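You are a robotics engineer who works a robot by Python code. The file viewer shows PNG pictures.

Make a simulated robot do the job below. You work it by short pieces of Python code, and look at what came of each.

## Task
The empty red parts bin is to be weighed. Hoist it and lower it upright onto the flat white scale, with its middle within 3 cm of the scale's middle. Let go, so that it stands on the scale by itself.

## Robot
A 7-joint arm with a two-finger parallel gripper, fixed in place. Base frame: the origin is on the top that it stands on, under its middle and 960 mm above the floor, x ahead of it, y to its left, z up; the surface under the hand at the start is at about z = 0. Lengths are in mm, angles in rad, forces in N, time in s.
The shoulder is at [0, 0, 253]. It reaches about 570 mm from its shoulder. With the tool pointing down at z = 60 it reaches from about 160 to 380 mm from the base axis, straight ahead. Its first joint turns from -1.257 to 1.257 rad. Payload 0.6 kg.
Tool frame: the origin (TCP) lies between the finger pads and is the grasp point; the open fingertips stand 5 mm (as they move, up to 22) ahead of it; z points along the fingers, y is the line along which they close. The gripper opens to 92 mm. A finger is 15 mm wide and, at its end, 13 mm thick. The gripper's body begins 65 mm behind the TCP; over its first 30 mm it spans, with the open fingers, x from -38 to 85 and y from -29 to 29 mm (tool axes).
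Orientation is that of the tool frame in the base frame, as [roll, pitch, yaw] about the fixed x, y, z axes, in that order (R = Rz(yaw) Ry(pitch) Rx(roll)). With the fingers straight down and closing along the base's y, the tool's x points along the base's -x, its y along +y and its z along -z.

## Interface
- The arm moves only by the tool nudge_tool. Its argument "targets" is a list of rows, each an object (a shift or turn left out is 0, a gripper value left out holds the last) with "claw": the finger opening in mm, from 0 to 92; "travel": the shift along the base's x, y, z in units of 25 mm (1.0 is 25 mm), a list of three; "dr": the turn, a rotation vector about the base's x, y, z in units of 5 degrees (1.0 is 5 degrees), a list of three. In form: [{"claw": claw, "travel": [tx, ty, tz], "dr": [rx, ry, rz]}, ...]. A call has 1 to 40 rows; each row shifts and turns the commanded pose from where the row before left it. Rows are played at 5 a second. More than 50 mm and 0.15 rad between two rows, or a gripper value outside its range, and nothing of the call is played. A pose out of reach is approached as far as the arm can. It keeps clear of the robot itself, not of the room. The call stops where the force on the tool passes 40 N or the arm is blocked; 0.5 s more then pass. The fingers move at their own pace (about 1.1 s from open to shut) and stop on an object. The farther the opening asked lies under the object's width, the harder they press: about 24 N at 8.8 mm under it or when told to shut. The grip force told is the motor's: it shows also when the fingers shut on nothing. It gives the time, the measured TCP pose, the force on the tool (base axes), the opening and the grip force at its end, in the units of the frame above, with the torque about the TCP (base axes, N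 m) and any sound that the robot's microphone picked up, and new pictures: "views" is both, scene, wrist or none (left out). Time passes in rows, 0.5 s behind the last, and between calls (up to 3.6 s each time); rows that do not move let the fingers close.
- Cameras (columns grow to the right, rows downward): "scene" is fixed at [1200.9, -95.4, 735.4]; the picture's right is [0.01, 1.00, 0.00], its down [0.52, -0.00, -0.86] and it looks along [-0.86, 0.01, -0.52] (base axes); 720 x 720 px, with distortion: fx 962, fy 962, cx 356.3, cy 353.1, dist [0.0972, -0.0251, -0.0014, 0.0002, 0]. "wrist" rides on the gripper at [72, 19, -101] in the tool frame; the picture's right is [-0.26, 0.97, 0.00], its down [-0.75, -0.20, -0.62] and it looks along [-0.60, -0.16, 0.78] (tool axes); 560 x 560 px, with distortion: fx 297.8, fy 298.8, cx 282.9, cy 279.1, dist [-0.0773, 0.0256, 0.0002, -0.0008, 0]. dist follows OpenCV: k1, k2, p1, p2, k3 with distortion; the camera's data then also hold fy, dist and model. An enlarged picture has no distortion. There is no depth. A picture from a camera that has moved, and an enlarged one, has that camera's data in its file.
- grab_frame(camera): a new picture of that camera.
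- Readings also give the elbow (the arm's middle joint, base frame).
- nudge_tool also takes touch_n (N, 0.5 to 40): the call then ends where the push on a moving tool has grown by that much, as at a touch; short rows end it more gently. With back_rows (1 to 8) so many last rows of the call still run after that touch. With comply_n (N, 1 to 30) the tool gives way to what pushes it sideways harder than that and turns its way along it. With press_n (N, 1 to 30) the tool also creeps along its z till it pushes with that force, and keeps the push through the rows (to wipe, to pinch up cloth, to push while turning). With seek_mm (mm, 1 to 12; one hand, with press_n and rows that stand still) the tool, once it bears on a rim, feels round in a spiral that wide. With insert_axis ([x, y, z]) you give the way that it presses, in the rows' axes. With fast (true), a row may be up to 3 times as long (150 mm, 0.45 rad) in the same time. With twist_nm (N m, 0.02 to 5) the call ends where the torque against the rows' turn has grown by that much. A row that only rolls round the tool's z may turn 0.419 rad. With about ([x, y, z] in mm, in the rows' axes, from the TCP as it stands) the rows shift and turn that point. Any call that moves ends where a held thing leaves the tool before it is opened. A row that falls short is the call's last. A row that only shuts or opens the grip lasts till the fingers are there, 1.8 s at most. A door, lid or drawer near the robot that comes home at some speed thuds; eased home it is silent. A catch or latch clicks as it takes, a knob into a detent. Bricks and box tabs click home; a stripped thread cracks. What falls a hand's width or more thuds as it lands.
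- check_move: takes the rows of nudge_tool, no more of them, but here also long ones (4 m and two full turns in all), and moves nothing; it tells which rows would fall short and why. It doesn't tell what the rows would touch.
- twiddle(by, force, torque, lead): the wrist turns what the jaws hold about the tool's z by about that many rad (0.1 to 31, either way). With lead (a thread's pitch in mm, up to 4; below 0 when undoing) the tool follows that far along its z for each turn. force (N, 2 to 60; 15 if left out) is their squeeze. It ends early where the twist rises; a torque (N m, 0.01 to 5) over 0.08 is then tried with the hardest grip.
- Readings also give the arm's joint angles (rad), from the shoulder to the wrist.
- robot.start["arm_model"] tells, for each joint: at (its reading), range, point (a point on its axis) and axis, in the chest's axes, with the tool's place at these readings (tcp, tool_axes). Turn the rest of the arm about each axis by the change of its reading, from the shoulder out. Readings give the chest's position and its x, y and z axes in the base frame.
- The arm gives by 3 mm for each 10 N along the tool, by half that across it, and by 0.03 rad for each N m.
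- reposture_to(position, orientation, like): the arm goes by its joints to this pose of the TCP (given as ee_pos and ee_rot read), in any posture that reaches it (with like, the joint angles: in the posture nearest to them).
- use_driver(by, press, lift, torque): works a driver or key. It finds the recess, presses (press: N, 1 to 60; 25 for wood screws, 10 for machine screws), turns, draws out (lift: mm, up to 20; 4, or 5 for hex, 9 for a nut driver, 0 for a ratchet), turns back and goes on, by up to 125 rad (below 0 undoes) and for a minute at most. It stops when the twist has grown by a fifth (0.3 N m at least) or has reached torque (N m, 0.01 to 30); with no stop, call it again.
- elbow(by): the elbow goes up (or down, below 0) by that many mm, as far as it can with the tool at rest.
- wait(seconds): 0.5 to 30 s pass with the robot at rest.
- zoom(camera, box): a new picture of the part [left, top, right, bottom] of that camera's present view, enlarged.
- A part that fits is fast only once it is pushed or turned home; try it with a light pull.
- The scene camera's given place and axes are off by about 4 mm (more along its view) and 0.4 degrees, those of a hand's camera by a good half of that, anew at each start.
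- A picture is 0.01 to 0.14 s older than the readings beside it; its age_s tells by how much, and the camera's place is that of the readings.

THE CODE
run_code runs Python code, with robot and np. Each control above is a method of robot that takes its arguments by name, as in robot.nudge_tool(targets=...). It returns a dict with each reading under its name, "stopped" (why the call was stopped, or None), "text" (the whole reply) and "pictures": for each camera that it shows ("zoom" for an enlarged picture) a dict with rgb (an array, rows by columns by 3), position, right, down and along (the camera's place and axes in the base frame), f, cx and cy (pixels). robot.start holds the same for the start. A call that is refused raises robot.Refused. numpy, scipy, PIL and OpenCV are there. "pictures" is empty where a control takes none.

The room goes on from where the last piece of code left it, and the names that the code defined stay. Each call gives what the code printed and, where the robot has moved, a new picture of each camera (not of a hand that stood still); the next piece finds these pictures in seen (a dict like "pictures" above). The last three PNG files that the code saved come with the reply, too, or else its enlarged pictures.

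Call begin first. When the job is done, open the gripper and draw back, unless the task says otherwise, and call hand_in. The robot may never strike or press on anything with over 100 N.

Request:
begin()

```text
The code runs in /workdir/runs/start0.
time_s: 0.0
ee_pos: [194.0, -60.9, 324.2]
ee_rot: [-3.141, 0.0, 3.14]
force: [-0.7, 0.2, -0.8]
torque: [0.0, 0.01, -0.01]
grip_width: 92.0
gripper_force: 0.1
joint angles: [0.185, 0.005, -0.115, 1.333, -0.005, 1.803, -0.297]
elbow: [19.0, -3.1, 442.2]
chest position: [-0.1, 1.3, 253.4]
chest axes: [[1.0, -0.0004, 0.0], [0.0004, 1.0, 0.0], [0.0, 0.0, 1.0]]
at 0 s; pictures: scene, wrist
```

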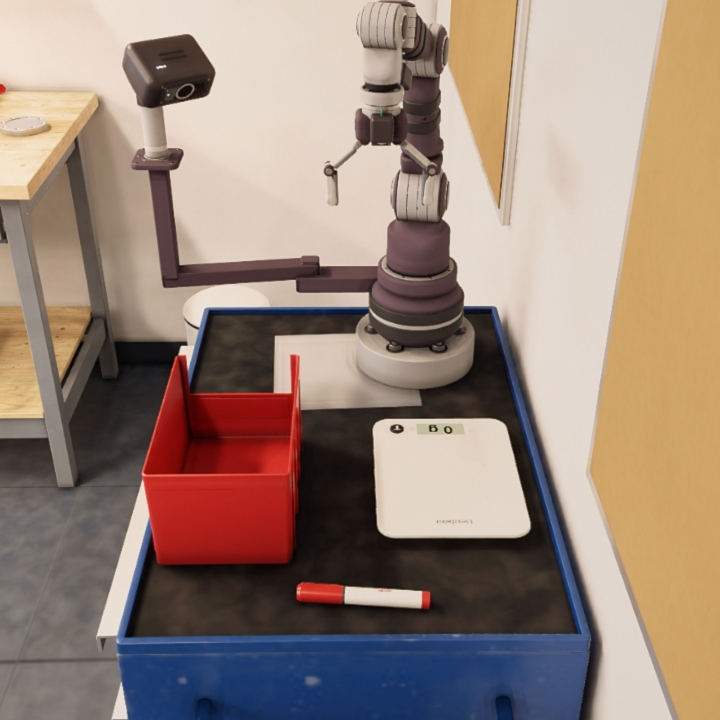

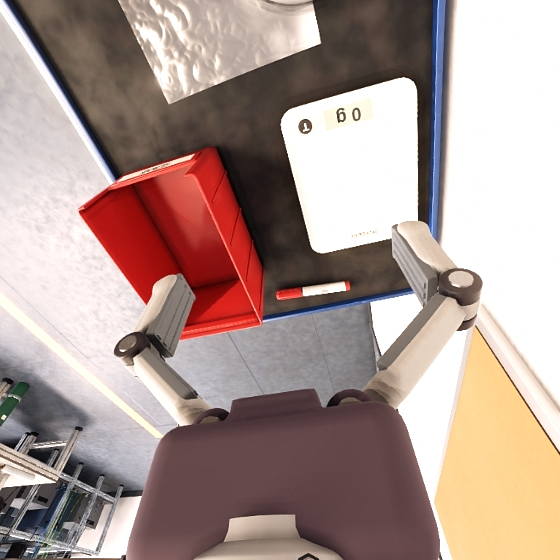

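```python
print(robot.start.keys())
for k,v in robot.start.items():
    if k not in('pictures','text'): print(k,v)
for c,p in robot.start['pictures'].items():
    print(c,{k:v for k,v in p.items() if k!='rgb'})
z1=robot.zoom(camera='scene',box=[120,330,360,570])
z2=robot.zoom(camera='scene',box=[340,370,580,610])
z3=robot.zoom(camera='wrist',box=[60,120,290,350])
```

```text
dict_keys(['stopped', 'text', 'time_s', 'ee_pos', 'ee_rot', 'force', 'torque', 'grip_width', 'gripper_force', 'joint angles', 'elbow', 'chest position', 'chest axes', 'pictures', 'arm_model'])
stopped None
time_s 0.0
ee_pos [194.0, -60.9, 324.2]
ee_rot [-3.141, 0.0, 3.14]
force [-0.7, 0.2, -0.8]
torque [0.0, 0.01, -0.01]
grip_width 92.0
gripper_force 0.1
joint angles [0.185, 0.005, -0.115, 1.333, -0.005, 1.803, -0.297]
elbow [19.0, -3.1, 442.2]
chest position [-0.1, 1.3, 253.4]
chest axes [[1.0, -0.0004, 0.0], [0.0004, 1.0, 0.0], [0.0, 0.0, 1.0]]
arm_model {'at': [0.18588, 0.00471, -0.11589, 1.33378, -0.00541, 1.80275, -0.29583], 'range': [[-1.20428, 1.20428], [-1.46608, 2.05949], [-2.56563, 2.56563], [0.03491, 2.56563], [-1.46608, 1.46608], [-2.00713, 2.00713], [-3.00197, 3.00197]], 'point': [[0.0, 0.0, -103.0], [0.0, 0.0, 0.0], [0.3, 0.0, 57.0], [22.5, -6.9, 189.9], [150.3, -46.6, 244.8], [194.1, -60.0, 255.7], [194.1, -60.1, 197.7]], 'axis': [[0.0, 0.0, -1.0], [0.1848, 0.9828, 0.0], [0.0046, -0.0009, 1.0], [0.2972, 0.9548, -0.0005], [0.2197, -0.0689, -0.9731], [0.2922, 0.9564, -0.0018], [-0.0002, -0.0018, -1.0]], 'slides': [False, False, False, False, False, False, False], 'tcp': [194.1, -60.3, 71.7], 'tool_axes': [[-1.0, 0.0007, 0.0002], [0.0007, 1.0, -0.0018], [-0.0002, -0.0018, -1.0]]}
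scene {'position': array([1200.9,  -95.4,  735.4]), 'right': array([0.0068, 1.    , 0.    ]), 'down': array([ 0.5164, -0.0035, -0.8564]), 'along': array([-0.8563,  0.0058, -0.5164]), 'f': 962.0, 'cx': 356.3, 'cy': 353.1, 'fy': 962.0, 'dist': array([ 0.0972, -0.0251, -0.0014,  0.0002,  0.    ]), 'model': 'radial', 'age_s': 0.042}
wrist {'position': array([123.3, -40.7, 427.2]), 'right': array([ 0.2625,  0.965 , -0.001 ]), 'down': array([ 0.7531, -0.2042,  0.6254]), 'along': array([ 0.6033, -0.1648, -0.7803]), 'f': 297.8, 'cx': 282.9, 'cy': 279.1, 'fy': 298.8, 'dist': array([-0.0773,  0.0256,  0.0002, -0.0008,  0.    ]), 'model': 'radial', 'age_s': 0.044}
at 0 s; pictures: 002_zoom.png, 003_zoom.png, 004_zoom.png
```

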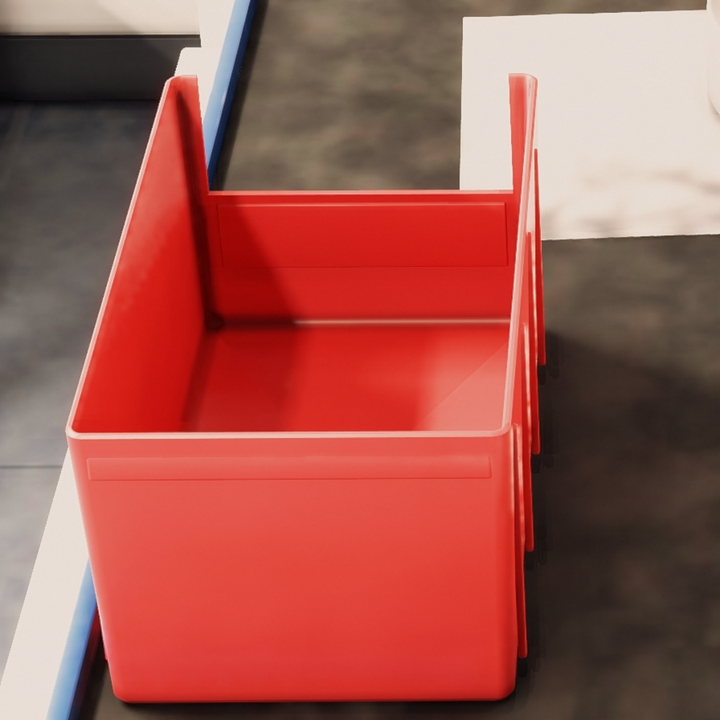

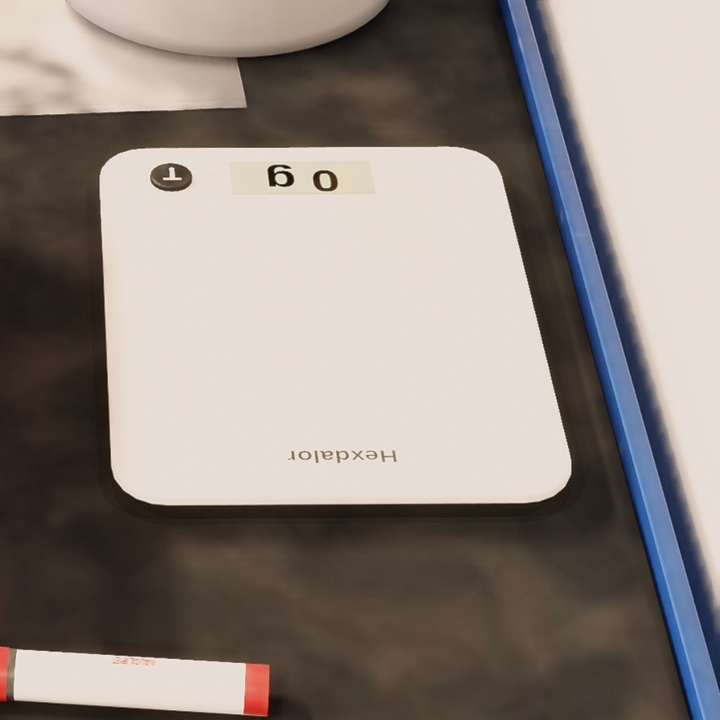

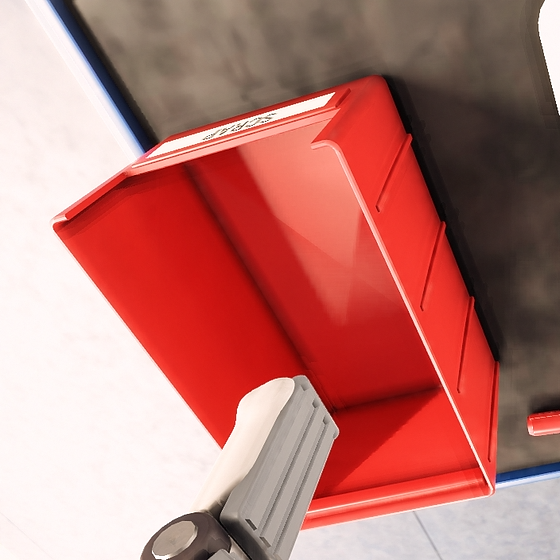

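```python
import cv2
from PIL import Image
def ray(p,u,v):
    K=np.array([[p['f'],0,p['cx']],[0,p.get('fy',p['f']),p['cy']],[0,0,1.]])
    d=np.array(p.get('dist',np.zeros(5)),float)
    x=cv2.undistortPointsIter(np.array([[[u,v]]],float),K,d,None,None,(3,100,1e-10))[0,0]
    r=np.array(p['right'])*x[0]+np.array(p['down'])*x[1]+np.array(p['along'])
    return np.array(p['position'],float),r/np.linalg.norm(r)
def onz(p,u,v,z):
    o,r=ray(p,u,v); return o+r*(z-o[2])/r[2]
def tri(*obs):
    A=np.zeros((3,3));b=np.zeros(3);R=[]
    for p,u,v in obs:
        o,r=ray(p,u,v);M=np.eye(3)-np.outer(r,r);A+=M;b+=M@o;R.append((o,M))
    X=np.linalg.solve(A,b)
    return X.round(1),[round(float(np.linalg.norm(M@(X-o))),1) for o,M in R]
def proj(p,X):
    d=np.array(X,float)-p['position']
    c=np.array([d@p['right'],d@p['down'],d@p['along']])
    K=np.array([[p['f'],0,p['cx']],[0,p.get('fy',p['f']),p['cy']],[0,0,1.]])
    return cv2.projectPoints(c[None],np.zeros(3),np.zeros(3),K,np.array(p.get('dist',np.zeros(5)),float))[0][0,0]
S0=robot.start['pictures']['scene'];W0=robot.start['pictures']['wrist']
Z1=z1['pictures']['zoom'];Z2=z2['pictures']['zoom'];Z3=z3['pictures']['zoom']
print({k:v for k,v in Z3.items() if k!='rgb'})
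print('far right top',tri((Z1,509,434),(Z3,493,491)))
print('near right top',tri((Z1,533,76),(Z3,333,142)))
print('near left top',tri((Z1,168,79),(Z3,54,227)))
print('far right bottom',tri((Z1,513,697),(Z3,498,362)))
print('T',tri((Z2,171,175),(W0,305,126)))
print('0',tri((Z2,325,181),(W0,356,114)))
print('hex',tri((Z2,342,456),(W0,364,234)))
print('marker red end',tri((S0,298,592),(W0,277,295)))
print('marker end',tri((S0,430,600),(W0,350,286)))
for uv in [(67,434),(509,434),(533,76),(168,79)]:
    print(uv,[onz(Z1,*uv,z).round(1) for z in(100,110,120)])
for uv in [(113,699),(513,697)]:
    print(uv,onz(Z1,*uv,0))
for uv in [(99,148),(500,146),(577,503),(112,505)]:
    print(uv,onz(Z2,*uv,15))
```

```text
{'position': array([123.3, -40.7, 427.2]), 'right': array([ 0.2625,  0.965 , -0.001 ]), 'down': array([ 0.7531, -0.2042,  0.6254]), 'along': array([ 0.6033, -0.1648, -0.7803]), 'f': 690.8, 'cx': 542.9, 'cy': 388.1, 'age_s': 0.044}
far right top (array([ 428.4, -157. ,  126.3]), [0.2, 0.2])
near right top (array([ 199.4, -157.6,  127.9]), [1.8, 1.8])
near left top (array([ 201.6, -304.2,  127. ]), [3.0, 3.0])
far right bottom (array([ 420.3, -159.2,   -0.7]), [1.5, 1.5])
T (array([206.6, -36.3,  24.8]), [1.2, 1.2])
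0 (array([209.3,  27.8,  23.5]), [0.7, 0.7])
hex (array([382.1,  19. ,  23. ]), [0.8, 0.8])
marker red end (array([ 477.4, -149.6,   12.8]), [0.8, 0.8])
marker end (array([490.2, -15.1,  13.9]), [0.8, 0.8])
(67, 434) [array([ 393.9, -315.2,  100. ]), array([ 406.6, -311.8,  110. ]), array([ 419.3, -308.3,  120. ])]
(509, 434) [array([ 394.9, -159.9,  100. ]), array([ 407.6, -158.9,  110. ]), array([ 420.3, -157.9,  120. ])]
(533, 76) [array([ 152.2, -162.4,  100. ]), array([ 168.7, -161.3,  110. ]), array([ 185.2, -160.3,  120. ])]
(168, 79) [array([ 153.6, -316.5,  100. ]), array([ 170.1, -313. ,  110. ]), array([ 186.5, -309.5,  120. ])]
(113, 699) [ 420.59723164 -305.14996814    0.        ]
(513, 697) [ 420.5501461  -160.64787154    0.        ]
(99, 148) [172.63906839 -66.91748197  15.        ]
(500, 146) [172.31435552 106.55216009  15.        ]
(577, 503) [399.39736919 102.91347014  15.        ]
(112, 505) [399.31573889 -67.04065917  15.        ]
at 0 s; pictures: none, as the robot has not moved
```

```python
from scipy.spatial.transform import Rotation as Rot
cur=dict(robot.start)
def Rof(r): return Rot.from_euler('xyz',r['ee_rot'])
Rdown=Rot.from_matrix(np.diag([-1.,1,-1]))
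def Ry(yaw_deg,pitch_deg=0,roll_deg=0): return Rot.from_euler('z',yaw_deg,degrees=True)*Rot.from_euler('y',pitch_deg,degrees=True)*Rot.from_euler('x',roll_deg,degrees=True)*Rdown
def rows_to(pos,R=None,step=20,rstep=4,claw=None,frm=None):
    f=frm or cur
    d=np.array(pos,float)-np.array(f['ee_pos'])
    rv=np.zeros(3) if R is None else np.degrees((R*Rof(f).inv()).as_rotvec())
    n=int(max(1,np.ceil(np.linalg.norm(d)/step),np.ceil(np.linalg.norm(rv)/rstep)))
    rows=[{'travel':(d/n/25).tolist(),'dr':(rv/n/5).tolist()} for i in range(n)]
    if claw is not None:
        for r in rows: r['claw']=claw
    return rows
def show(r):
    print({k:r.get(k) for k in('stopped','time_s','ee_pos','ee_rot','force','torque','grip_width','gripper_force','joint angles','elbow')})
    ex=[l for l in r['text'].split('\n') if l.split(':')[0] not in('time_s','ee_pos','ee_rot','force','torque','grip_width','gripper_force','joint angles','elbow','chest position','chest axes')]
    if ex: print('   ',ex)
def nud(rows,**kw):
    global cur
    r=robot.nudge_tool(targets=rows,**kw);cur=r;show(r);return r
def go(pos,R=None,step=20,rstep=4,claw=None,**kw):
    return nud(rows_to(pos,R,step,rstep,claw),**kw)
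rows=rows_to([215,0,260],Ry(0,15))
print(robot.check_move(targets=rows)['text'])
r=go([215,0,260],Ry(0,15),views='both')
W1=r['pictures']['wrist'];print(W1['position'],W1['along'])
```

```text
every row is in reach
{'stopped': None, 'time_s': 1.6, 'ee_pos': [214.8, 2.3, 260.6], 'ee_rot': [3.14, -0.263, 3.141], 'force': [0.7, -0.3, 0.2], 'torque': [0.02, 0.01, 0.01], 'grip_width': 92.0, 'gripper_force': 0.0, 'joint angles': [0.012, 0.267, 0.017, 1.379, -0.009, 1.759, 0.014], 'elbow': [73.1, -1.0, 425.6]}
    ["joints allow a turn about the tool's z of: [4.189, -4.189]"]
[173.9  20.8 377.7] [ 0.3795 -0.1626 -0.9108]
at 2 s; pictures: scene, wrist
```

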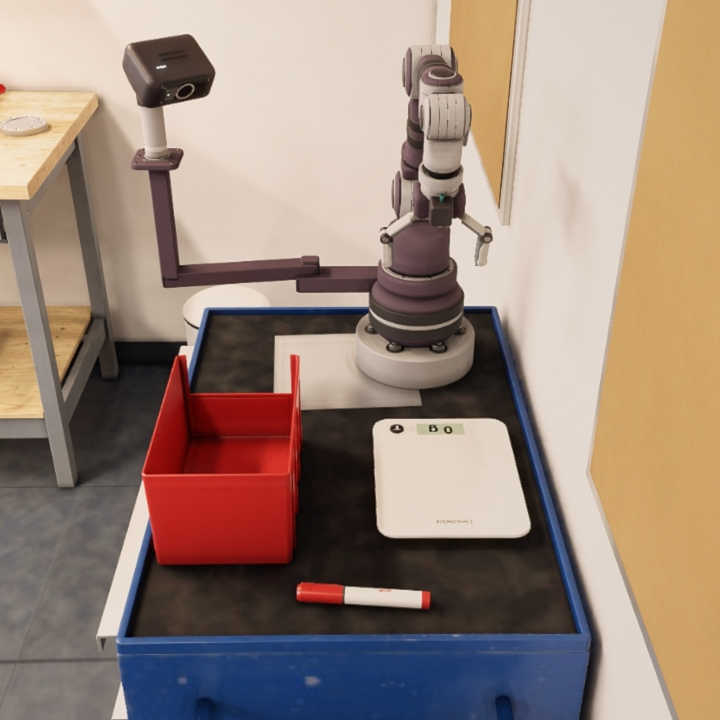

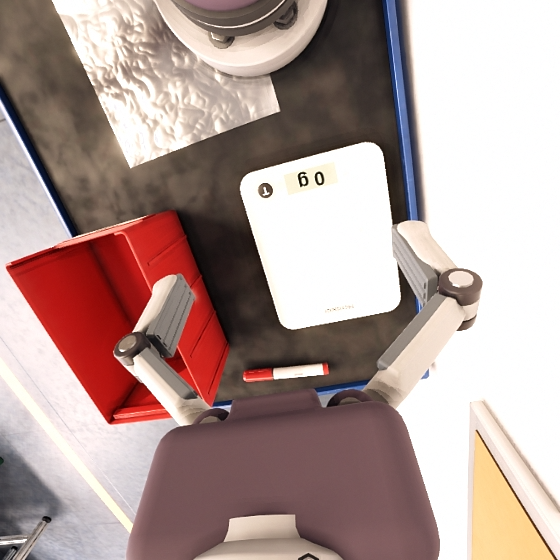

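```python
Z4=robot.zoom(camera='wrist',box=[220,125,440,345])['pictures']['zoom']
Z5=robot.zoom(camera='scene',box=[365,400,485,520])['pictures']['zoom']
Z6=robot.zoom(camera='wrist',box=[0,190,250,440])['pictures']['zoom']
print('board corner',tri((W1,482,400),(S0,590,476)), tri((W1,470,404),(S0,588,474)))
print('rim corner',tri((W1,428,376),(S0,590,637)))
```

```text
board corner (array([450.4, 142.9, 142.8]), [4.2, 4.2]) (array([453. , 135.4, 145. ]), [0.8, 0.8])
rim corner (array([536.4, 135.1,  12.2]), [0.4, 0.4])
at 2 s; pictures: 008_zoom.png, 009_zoom.png, 010_zoom.png
```

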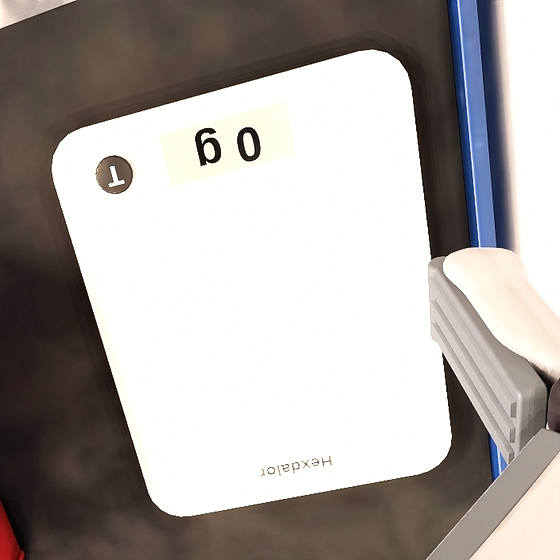

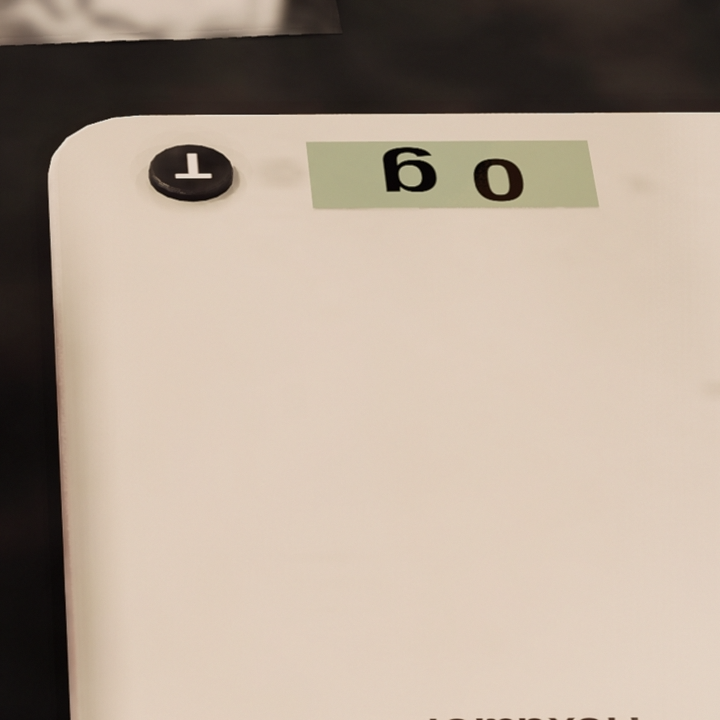

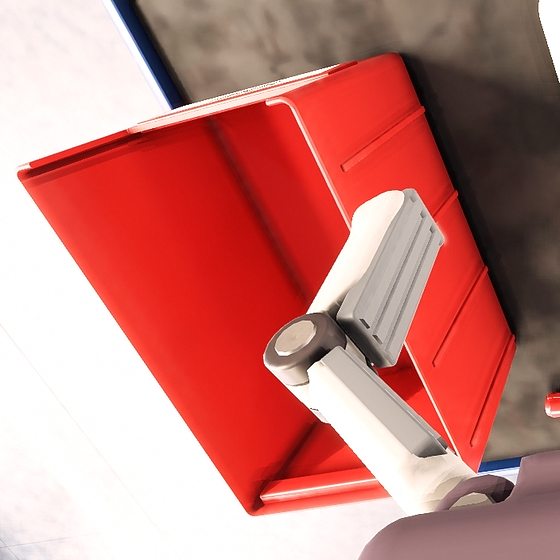

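```python
from PIL import ImageDraw
def projN(p,X):
    d=X-p['position']
    c=np.stack([d@p['right'],d@p['down'],d@p['along']],-1).reshape(-1,3)
    x=c[:,0]/c[:,2];y=c[:,1]/c[:,2]
    k=np.array(p.get('dist',np.zeros(5)),float);r2=x*x+y*y
    g=1+k[0]*r2+k[1]*r2**2+k[4]*r2**3
    xd=x*g+2*k[2]*x*y+k[3]*(r2+2*x*x);yd=y*g+k[2]*(r2+2*y*y)+2*k[3]*x*y
    return np.stack([xd*p['f']+p['cx'],yd*p.get('fy',p['f'])+p['cy']],-1).reshape(X.shape[:-1]+(2,))
def top(p,z,xr,yr,s=2,grid=20):
    xs=np.arange(xr[0],xr[1],1/s);ys=np.arange(yr[0],yr[1],1/s)
    X=np.stack(np.broadcast_arrays(xs[:,None],ys[None,:],np.array(float(z))),-1)
    uv=projN(p,X).astype(np.float32)
    im=Image.fromarray(cv2.remap(np.ascontiguousarray(p['rgb']),uv[...,0],uv[...,1],cv2.INTER_CUBIC))
    d=ImageDraw.Draw(im,'RGBA')
    for x in range(int(np.ceil(xr[0]/grid))*grid,int(xr[1]),grid):
        d.line([(0,(x-xr[0])*s),(im.width,(x-xr[0])*s)],fill=(0,200,255,70));d.text((1,(x-xr[0])*s),str(x),fill=(0,255,0))
    for y in range(int(np.ceil(yr[0]/grid))*grid,int(yr[1]),grid):
        d.line([((y-yr[0])*s,0),((y-yr[0])*s,im.height)],fill=(0,200,255,70));d.text(((y-yr[0])*s,1),str(y),fill=(0,255,0))
    return im
def side(ims,name):
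    W=sum(i.width for i in ims);H=max(i.height for i in ims)
    o=Image.new('RGB',(W,H));x=0
    for i in ims:o.paste(i,(x,0));x+=i.width
    o.save(name)
print('T',tri((Z5,193,174),(Z4,118,178)), tri((Z5,193,174),(Z4,118,178),(W0,305,127)))
print('0',tri((Z5,498,180),(Z4,248,144)))
print('hex',tri((Z2,342,456),(Z4,296,466)))
print('near right top',tri((Z1,510,75),(Z6,267,101)))
print('far right top',tri((Z1,509,434),(Z6,476,471)))
print('near left top',tri((Z1,168,79),(Z6,19,174)))
print('far left top',tri((Z1,67,434),(Z6,251,513)))
print('far right bot',tri((Z1,513,697),(Z6,515,338)))
side([top(Z4,23,(160,440),(-100,160)),top(S0,23,(160,440),(-100,160))],'a.png')
side([top(Z6,126,(170,460),(-330,-130)),top(Z1,126,(170,460),(-330,-130)),top(Z3,126,(170,460),(-330,-130))],'b.png')
side([top(W1,0,(170,460),(-330,-130)),top(Z1,0,(170,460),(-330,-130)),top(Z3,0,(170,460),(-330,-130))],'c.png')
```

```text
T (array([209.3, -34.8,  24.7]), [2.3, 2.3]) (array([208.6, -35. ,  24.2]), [2.1, 2.6, 0.8])
0 (array([209.7,  28.3,  23.7]), [1.1, 1.1])
hex (array([381.2,  19.4,  22.1]), [1.0, 1.0])
near right top (array([ 198.2, -166.8,  126.6]), [2.5, 2.5])
far right top (array([ 424.5, -155.5,  122. ]), [2.3, 2.3])
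near left top (array([ 201.3, -304.5,  125.7]), [3.5, 3.5])
far left top (array([ 429. , -304. ,  125.4]), [2.6, 2.6])
far right bot (array([ 421.1, -159.6,    0. ]), [1.1, 1.1])
at 2 s; pictures: a.png, b.png, c.png
```

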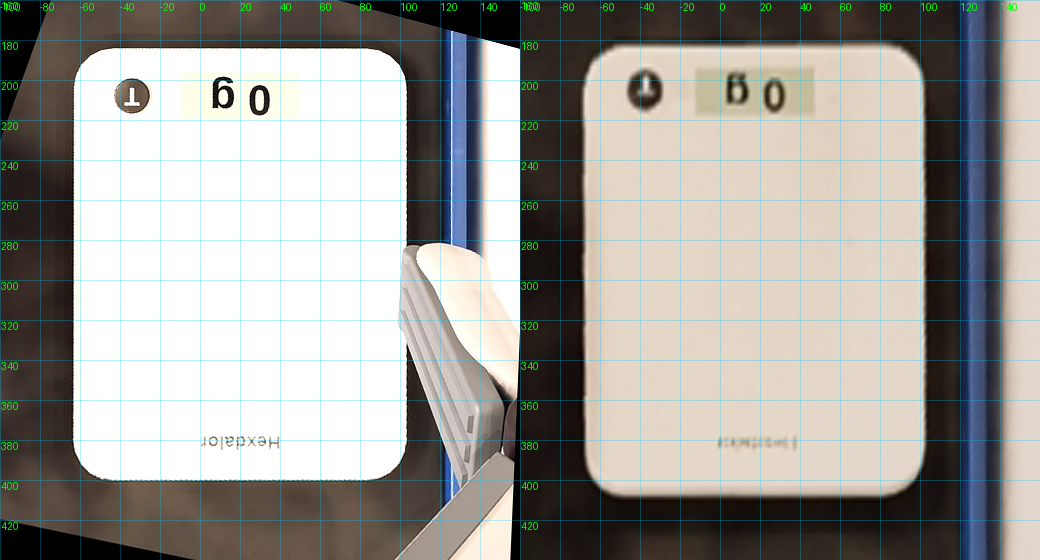

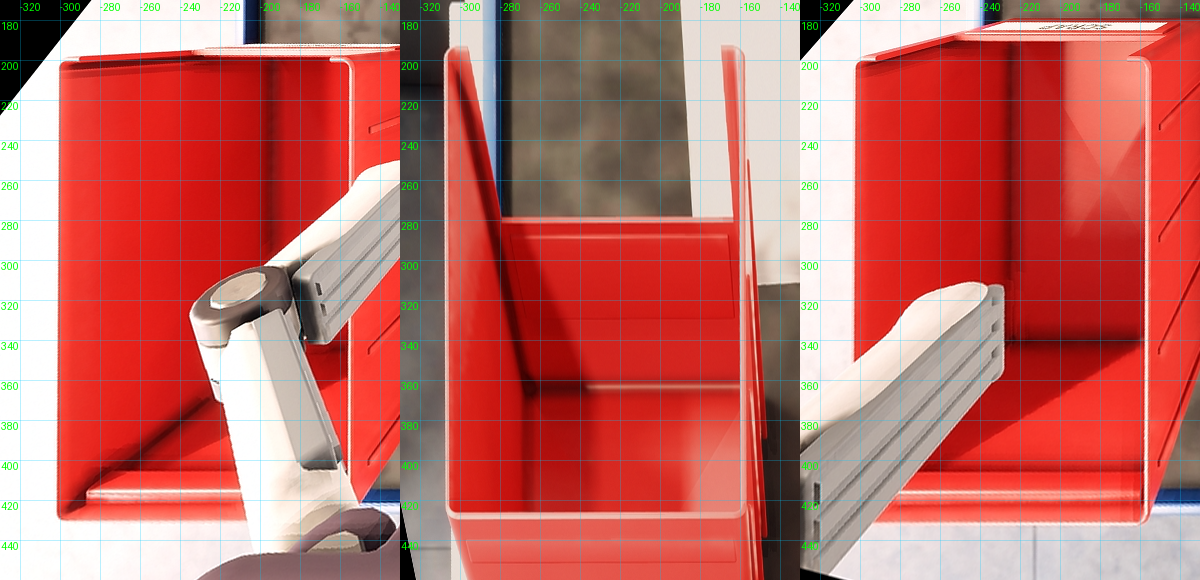

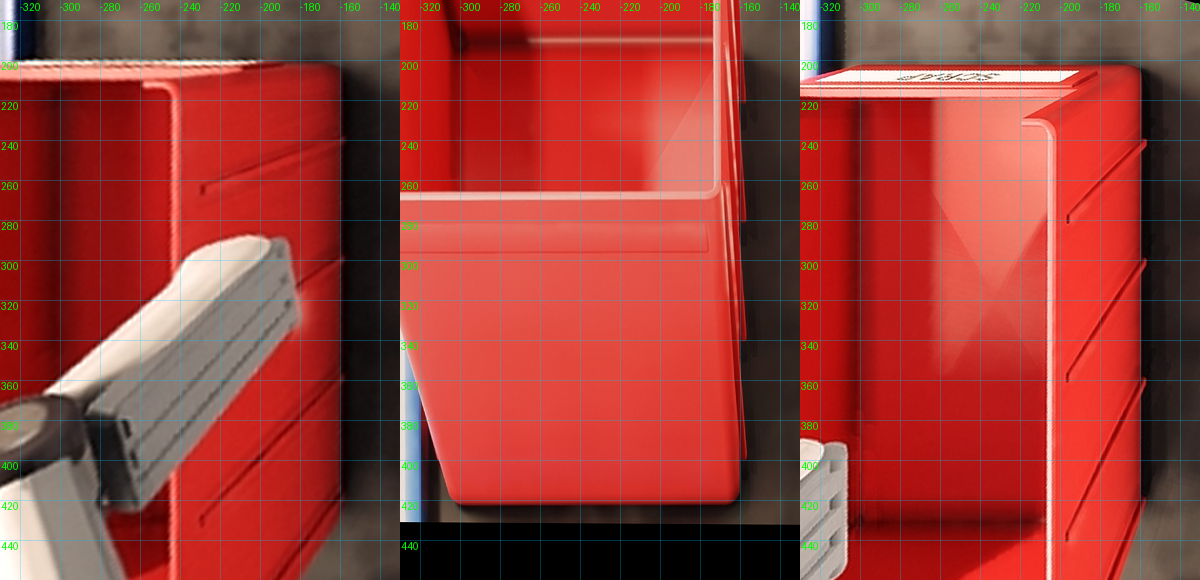

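```python
rows=rows_to([319,-157,175],Ry(0),claw=40)
print(robot.check_move(targets=rows)['text'])
r=go([290,-140,215],Ry(0),claw=40)
r=go([319,-157,175],Ry(0),step=10,views='both')
W2=r['pictures']['wrist']
Z7=robot.zoom(camera='scene',box=[200,300,400,500])['pictures']['zoom']
```

```text
every row is in reach
{'stopped': None, 'time_s': 4.0, 'ee_pos': [291.4, -142.4, 214.7], 'ee_rot': [3.138, 0.0, -3.137], 'force': [0.6, -1.0, -0.5], 'torque': [-0.01, 0.02, 0.04], 'grip_width': 40.2, 'gripper_force': 0.2, 'joint angles': [0.475, 0.654, -0.019, 0.986, -0.201, 1.501, -0.293], 'elbow': [118.9, -64.9, 387.9]}
    ["joints allow a turn about the tool's z of: [4.538, -3.665]"]
{'stopped': None, 'time_s': 5.6, 'ee_pos': [317.9, -157.0, 175.6], 'ee_rot': [-3.135, -0.001, -3.138], 'force': [-0.2, 0.4, -0.5], 'torque': [0.0, 0.0, -0.04], 'grip_width': 40.2, 'gripper_force': 0.0, 'joint angles': [0.468, 0.897, -0.028, 0.761, -0.176, 1.478, -0.312], 'elbow': [143.4, -74.6, 353.4]}
    ["joints allow a turn about the tool's z of: [4.189, -3.316]"]
at 6 s; pictures: scene, wrist, 014_zoom.png
```

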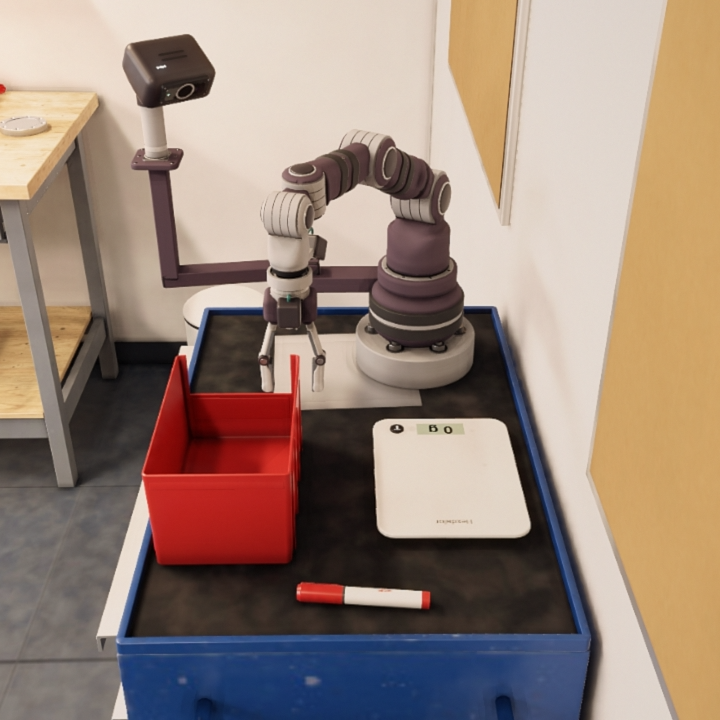

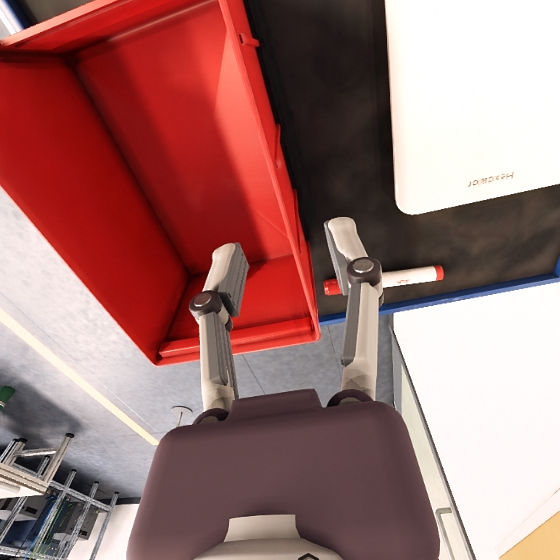

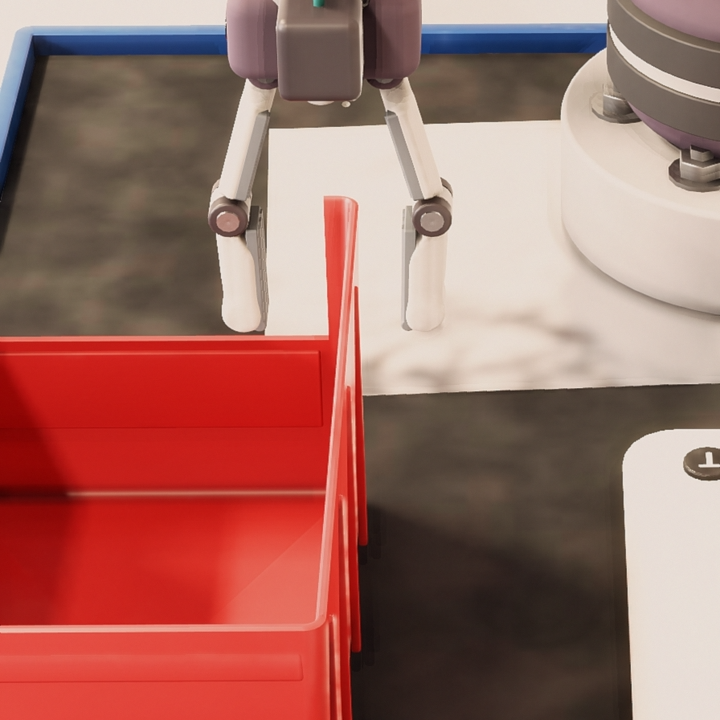

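```python
print('far right top',tri((W2,318,338),(Z1,509,434)),'far left',tri((W2,157,364),(Z1,67,434)))
top(W2,126,(220,460),(-330,-110),s=3).save('a.png')
r=go([319,-157.5,135],Ry(0),step=10,touch_n=4)
r=go([319,-157.5,104],Ry(0),step=8,touch_n=4,views='both')
W3=r['pictures']['wrist']
Z7=robot.zoom(camera='scene',box=[200,320,400,520])['pictures']['zoom']
Image.fromarray(Z7['rgb']).save('b.png')
```

```text
far right top (array([ 428.7, -157.9,  126.7]), [0.7, 0.7]) far left (array([ 429.9, -303.8,  126.7]), [2.3, 2.3])
{'stopped': None, 'time_s': 7.8, 'ee_pos': [318.9, -156.6, 135.0], 'ee_rot': [3.139, -0.001, 3.136], 'force': [-0.2, -0.6, 0.1], 'torque': [0.01, -0.01, 0.02], 'grip_width': 40.2, 'gripper_force': 0.0, 'joint angles': [0.456, 0.939, -0.058, 0.897, -0.183, 1.302, -0.307], 'elbow': [149.1, -71.2, 347.8]}
    ["joints allow a turn about the tool's z of: [4.363, -3.491]"]
{'stopped': None, 'time_s': 9.6, 'ee_pos': [317.6, -157.6, 105.5], 'ee_rot': [3.141, 0.001, -3.14], 'force': [0.2, -0.6, 0.3], 'torque': [-0.02, 0.0, -0.01], 'grip_width': 40.2, 'gripper_force': 0.1, 'joint angles': [0.447, 0.995, -0.082, 0.958, -0.187, 1.185, -0.319], 'elbow': [153.8, -77.0, 336.2]}
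    ["joints allow a turn about the tool's z of: [4.363, -3.491]"]
at 10 s; pictures: scene, wrist, a.png, b.png
```

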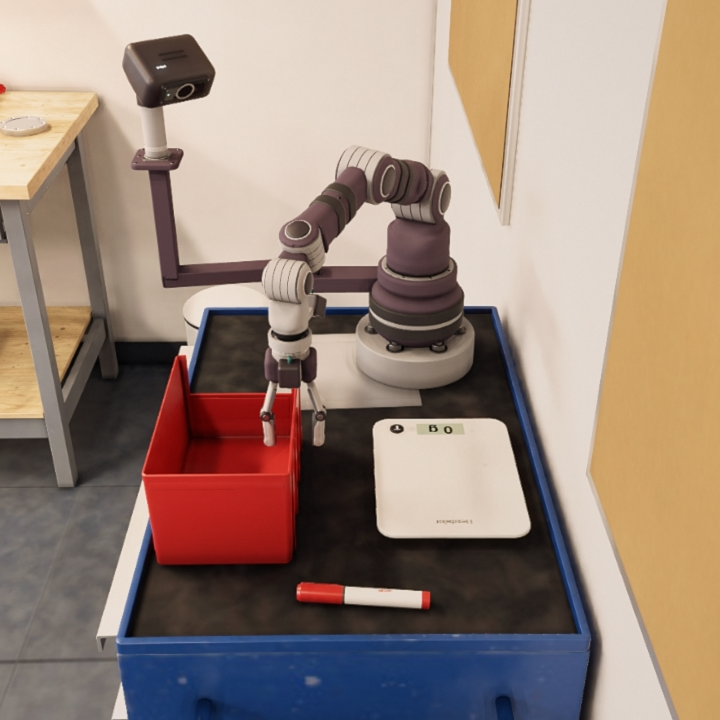

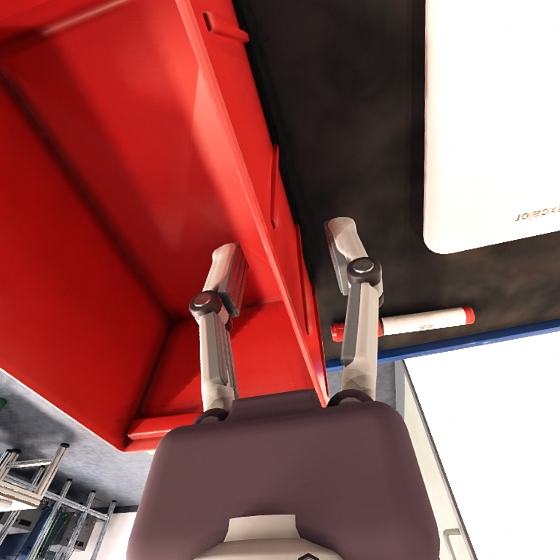

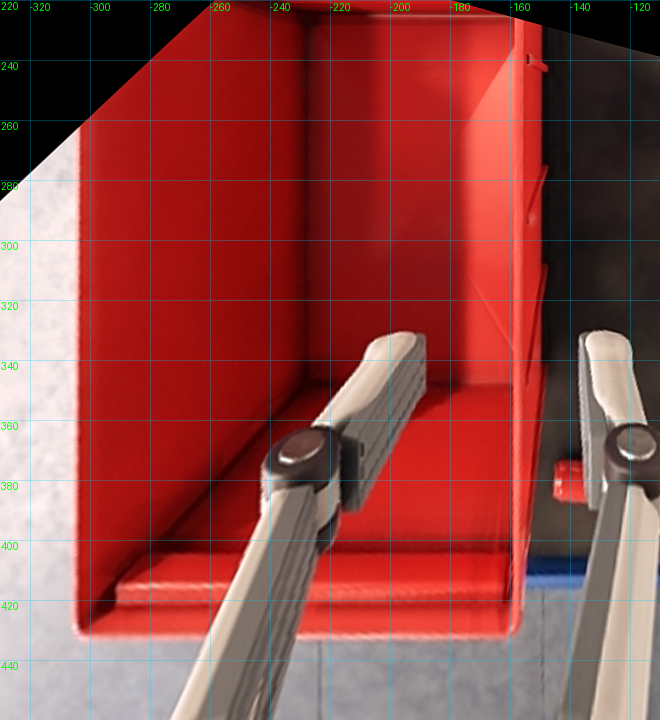

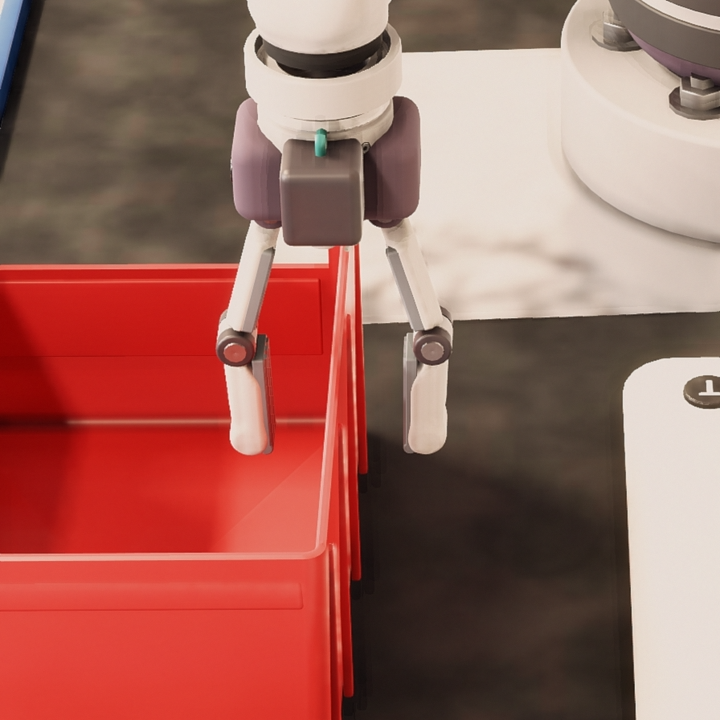

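```python
r=nud([{'claw':20}]+[{'claw':10}])
r=nud([{'claw':0},{},{},{}],views='both')
G0=dict(r);W4=r['pictures']['wrist'];S4=r['pictures']['scene']
Z8=robot.zoom(camera='scene',box=[120,340,360,580])['pictures']['zoom']
```

```text
{'stopped': None, 'time_s': 10.8, 'ee_pos': [317.6, -157.7, 105.4], 'ee_rot': [3.141, 0.001, -3.139], 'force': [-0.1, 0.2, 0.8], 'torque': [-0.02, -0.03, 0.02], 'grip_width': 10.0, 'gripper_force': 0.0, 'joint angles': [0.447, 0.995, -0.082, 0.958, -0.187, 1.185, -0.319], 'elbow': [153.8, -77.0, 336.2]}
    ['mean force: [0.24, -0.14, 0.1]', "joints allow a turn about the tool's z of: [4.363, -3.491]"]
{'stopped': None, 'time_s': 12.2, 'ee_pos': [317.6, -157.7, 105.4], 'ee_rot': [-3.141, -0.002, -3.14], 'force': [-1.3, 0.4, 0.0], 'torque': [-0.03, 0.0, -0.01], 'grip_width': 3.3, 'gripper_force': 21.7, 'joint angles': [0.443, 0.993, -0.086, 0.962, -0.185, 1.182, -0.319], 'elbow': [153.3, -75.0, 340.9]}
    ['mean force: [-0.47, 0.14, 0.17]', "joints allow a turn about the tool's z of: [4.363, -3.491]"]
at 12 s; pictures: scene, wrist, 022_zoom.png
```

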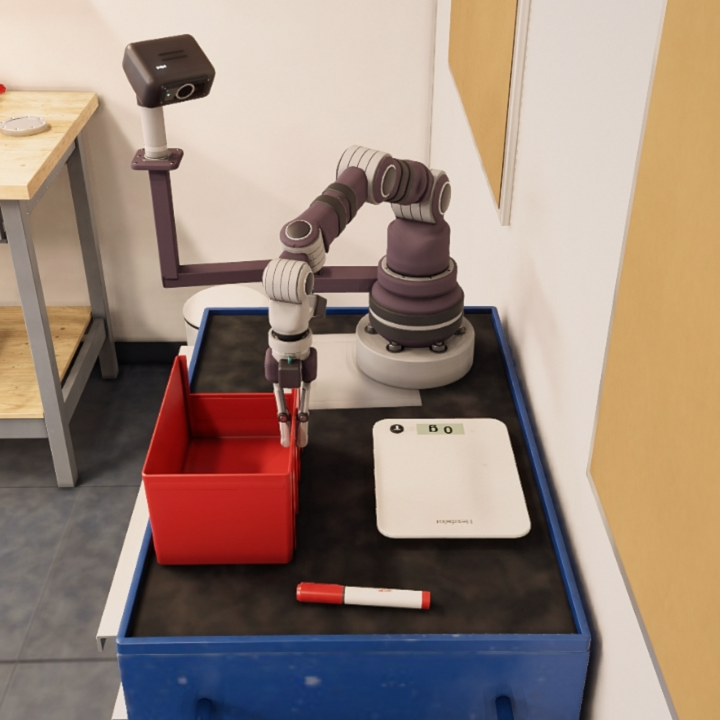

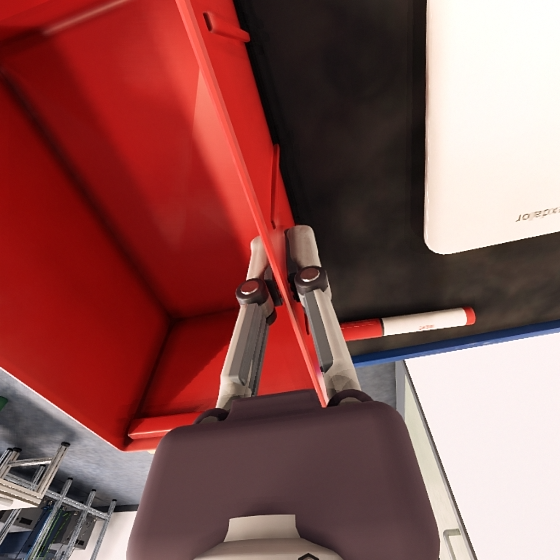

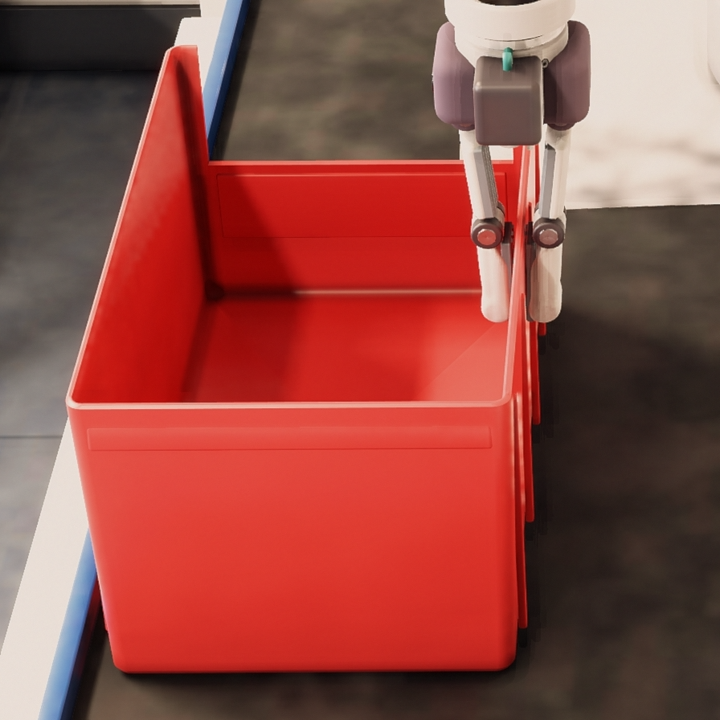

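```python
r=nud([{'travel':[0,0,0.125]}]*8+[{},{},{}],views='both')
W5=r['pictures']['wrist']
Z9=robot.zoom(camera='scene',box=[120,340,360,580])['pictures']['zoom']
```

```text
{'stopped': None, 'time_s': 14.4, 'ee_pos': [318.9, -157.1, 127.8], 'ee_rot': [-3.135, 0.0, -3.14], 'force': [-0.9, -0.5, -2.6], 'torque': [0.23, 0.02, -0.01], 'grip_width': 3.3, 'gripper_force': 21.7, 'joint angles': [0.447, 0.948, -0.073, 0.92, -0.185, 1.269, -0.314], 'elbow': [149.5, -74.8, 346.6]}
    ['mean force: [0.29, 0.13, -3.32]', "joints allow a turn about the tool's z of: [4.363, -3.491]"]
at 14 s; pictures: scene, wrist, 025_zoom.png
```

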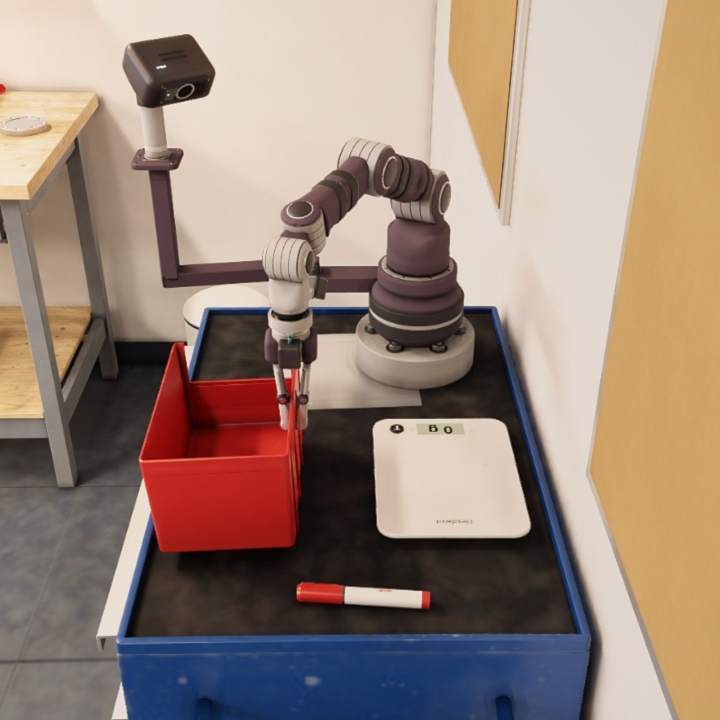

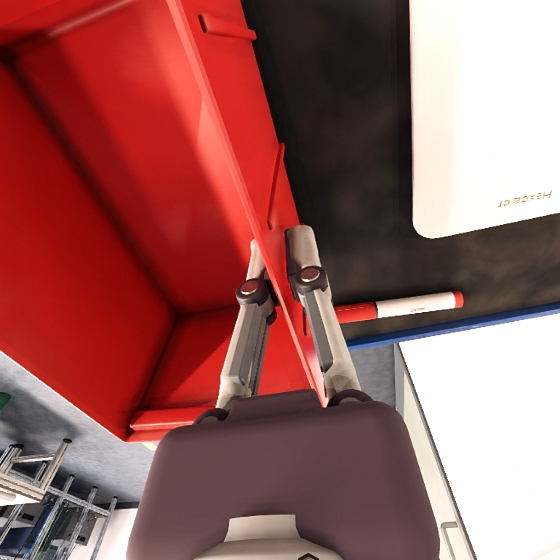

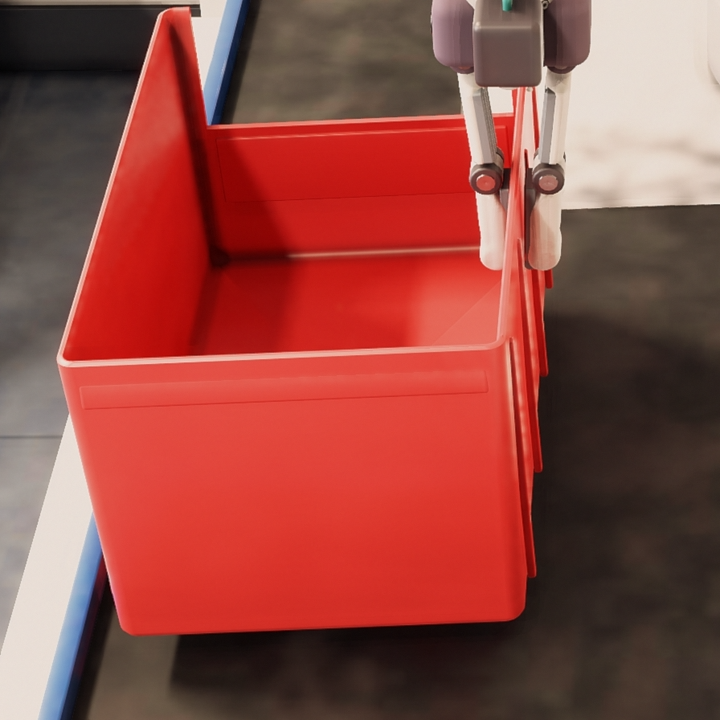

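```python
r=go([317,-150,172],Ry(0),step=6)
r=go([308,-47,175],Ry(0),step=8,views='both')
print(robot.check_move(targets=[{'travel':[-76/25,-69/25,0],'dr':[0,0,18]},{'travel':[0,125/25,0]},{'travel':[0,0,-50/25]}])['text'])
```

```text
{'stopped': None, 'time_s': 16.5, 'ee_pos': [316.4, -149.9, 172.5], 'ee_rot': [3.139, 0.002, 3.141], 'force': [0.2, -0.7, -3.9], 'torque': [0.23, 0.01, 0.02], 'grip_width': 3.3, 'gripper_force': 21.0, 'joint angles': [0.456, 0.874, -0.026, 0.82, -0.173, 1.443, -0.3], 'elbow': [142.1, -69.1, 355.7]}
    ["joints allow a turn about the tool's z of: [4.189, -3.316]"]
{'stopped': None, 'time_s': 19.5, 'ee_pos': [309.5, -48.4, 174.0], 'ee_rot': [3.139, 0.002, -3.14], 'force': [0.6, 0.3, -4.4], 'torque': [0.27, 0.01, 0.01], 'grip_width': 3.3, 'gripper_force': 21.3, 'joint angles': [0.143, 0.599, -0.033, 1.293, -0.065, 1.25, -0.11], 'elbow': [121.9, -17.7, 392.5]}
    ["joints allow a turn about the tool's z of: [4.189, -4.014]"]
every row is in reach
at 20 s; pictures: scene, wrist
```

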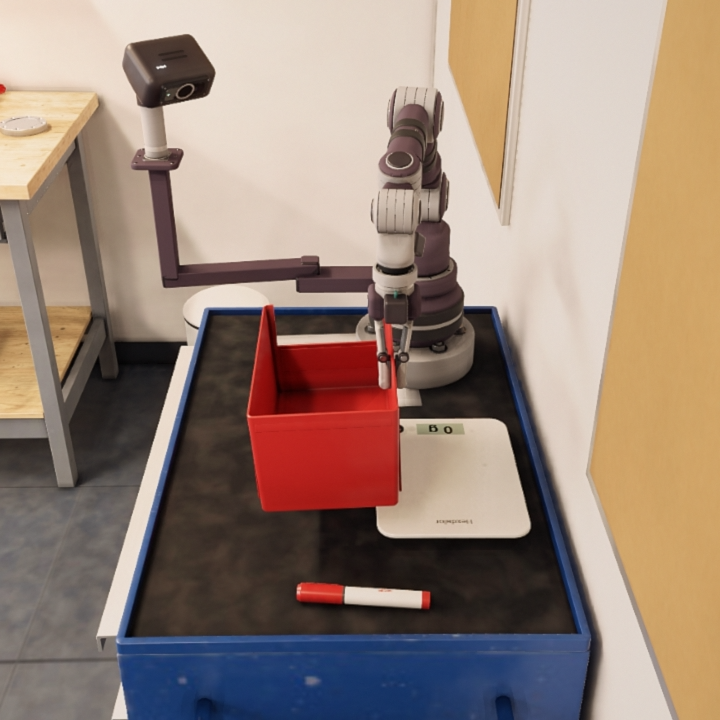

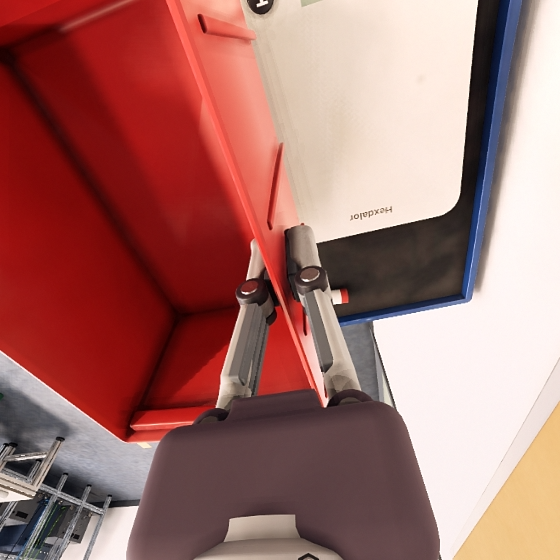

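```python
r=nud([{'dr':[0,0,0.5]}]*36+[{},{}],about=[-3.6,-73,0],views='both')
W6=r['pictures']['wrist'];S6=r['pictures']['scene']
```

```text
{'stopped': None, 'time_s': 27.3, 'ee_pos': [233.2, -116.7, 174.5], 'ee_rot': [3.141, -0.008, -1.579], 'force': [0.1, 0.3, -2.7], 'torque': [0.02, 0.24, 0.01], 'grip_width': 3.3, 'gripper_force': 20.6, 'joint angles': [0.065, 0.368, -0.583, 1.719, -0.415, 1.072, -1.81], 'elbow': [83.2, -18.7, 421.9]}
    ['mean force: [0.63, 0.03, -3.55]', "joints allow a turn about the tool's z of: [5.76, -1.571]"]
at 27 s; pictures: scene, wrist
```

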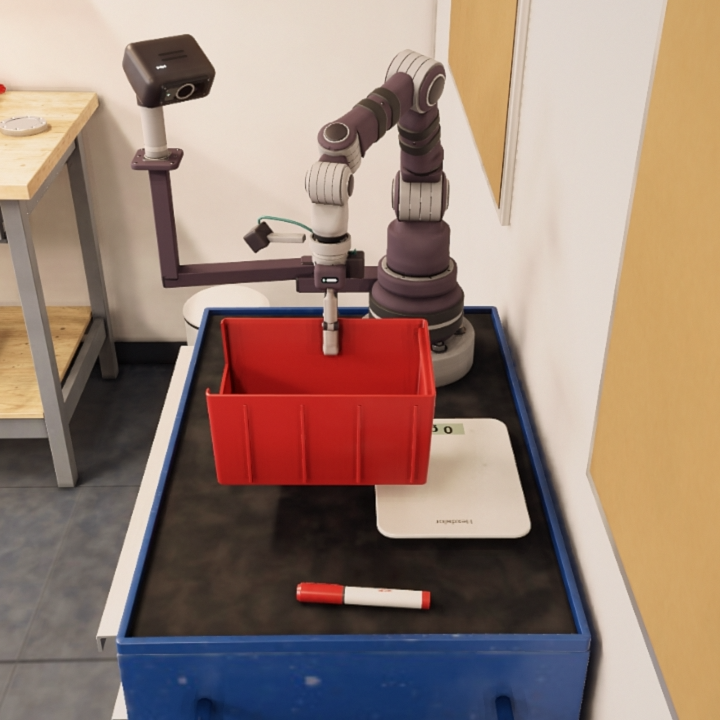

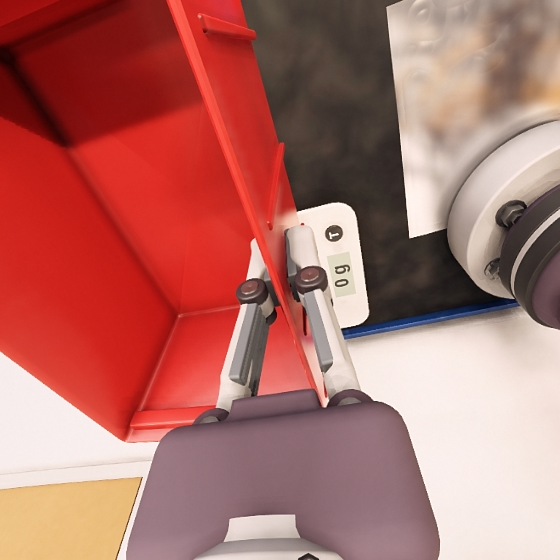

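```python
Rp=Rot.from_euler('y',-2.4,degrees=True)*Ry(90)
r=go([230,-10,168],Rp,step=8,touch_n=5)
r=nud([{},{},{}],views='both')
W7=r['pictures']['wrist'];S7=r['pictures']['scene']
Z10=robot.zoom(camera='scene',box=[290,290,590,590])['pictures']['zoom']
```

```text
{'stopped': None, 'time_s': 32.2, 'ee_pos': [229.8, -10.8, 167.4], 'ee_rot': [-3.098, 0.006, -1.563], 'force': [0.2, 0.1, -4.0], 'torque': [-0.03, 0.27, 0.01], 'grip_width': 3.3, 'gripper_force': 20.9, 'joint angles': [-0.316, 0.166, -0.435, 2.002, -0.138, 0.944, -1.578], 'elbow': [50.6, 5.7, 435.7]}
    ["joints allow a turn about the tool's z of: [4.538, -1.396]"]
{'stopped': None, 'time_s': 32.8, 'ee_pos': [229.8, -10.7, 167.5], 'ee_rot': [-3.098, 0.006, -1.561], 'force': [0.0, -0.2, -3.3], 'torque': [0.02, 0.25, -0.01], 'grip_width': 3.3, 'gripper_force': 21.8, 'joint angles': [-0.316, 0.166, -0.433, 2.002, -0.138, 0.944, -1.576], 'elbow': [50.6, 5.7, 435.7]}
    ['mean force: [0.29, -0.17, -3.3]', "joints allow a turn about the tool's z of: [4.538, -1.396]"]
at 33 s; pictures: scene, wrist, 035_zoom.png
```

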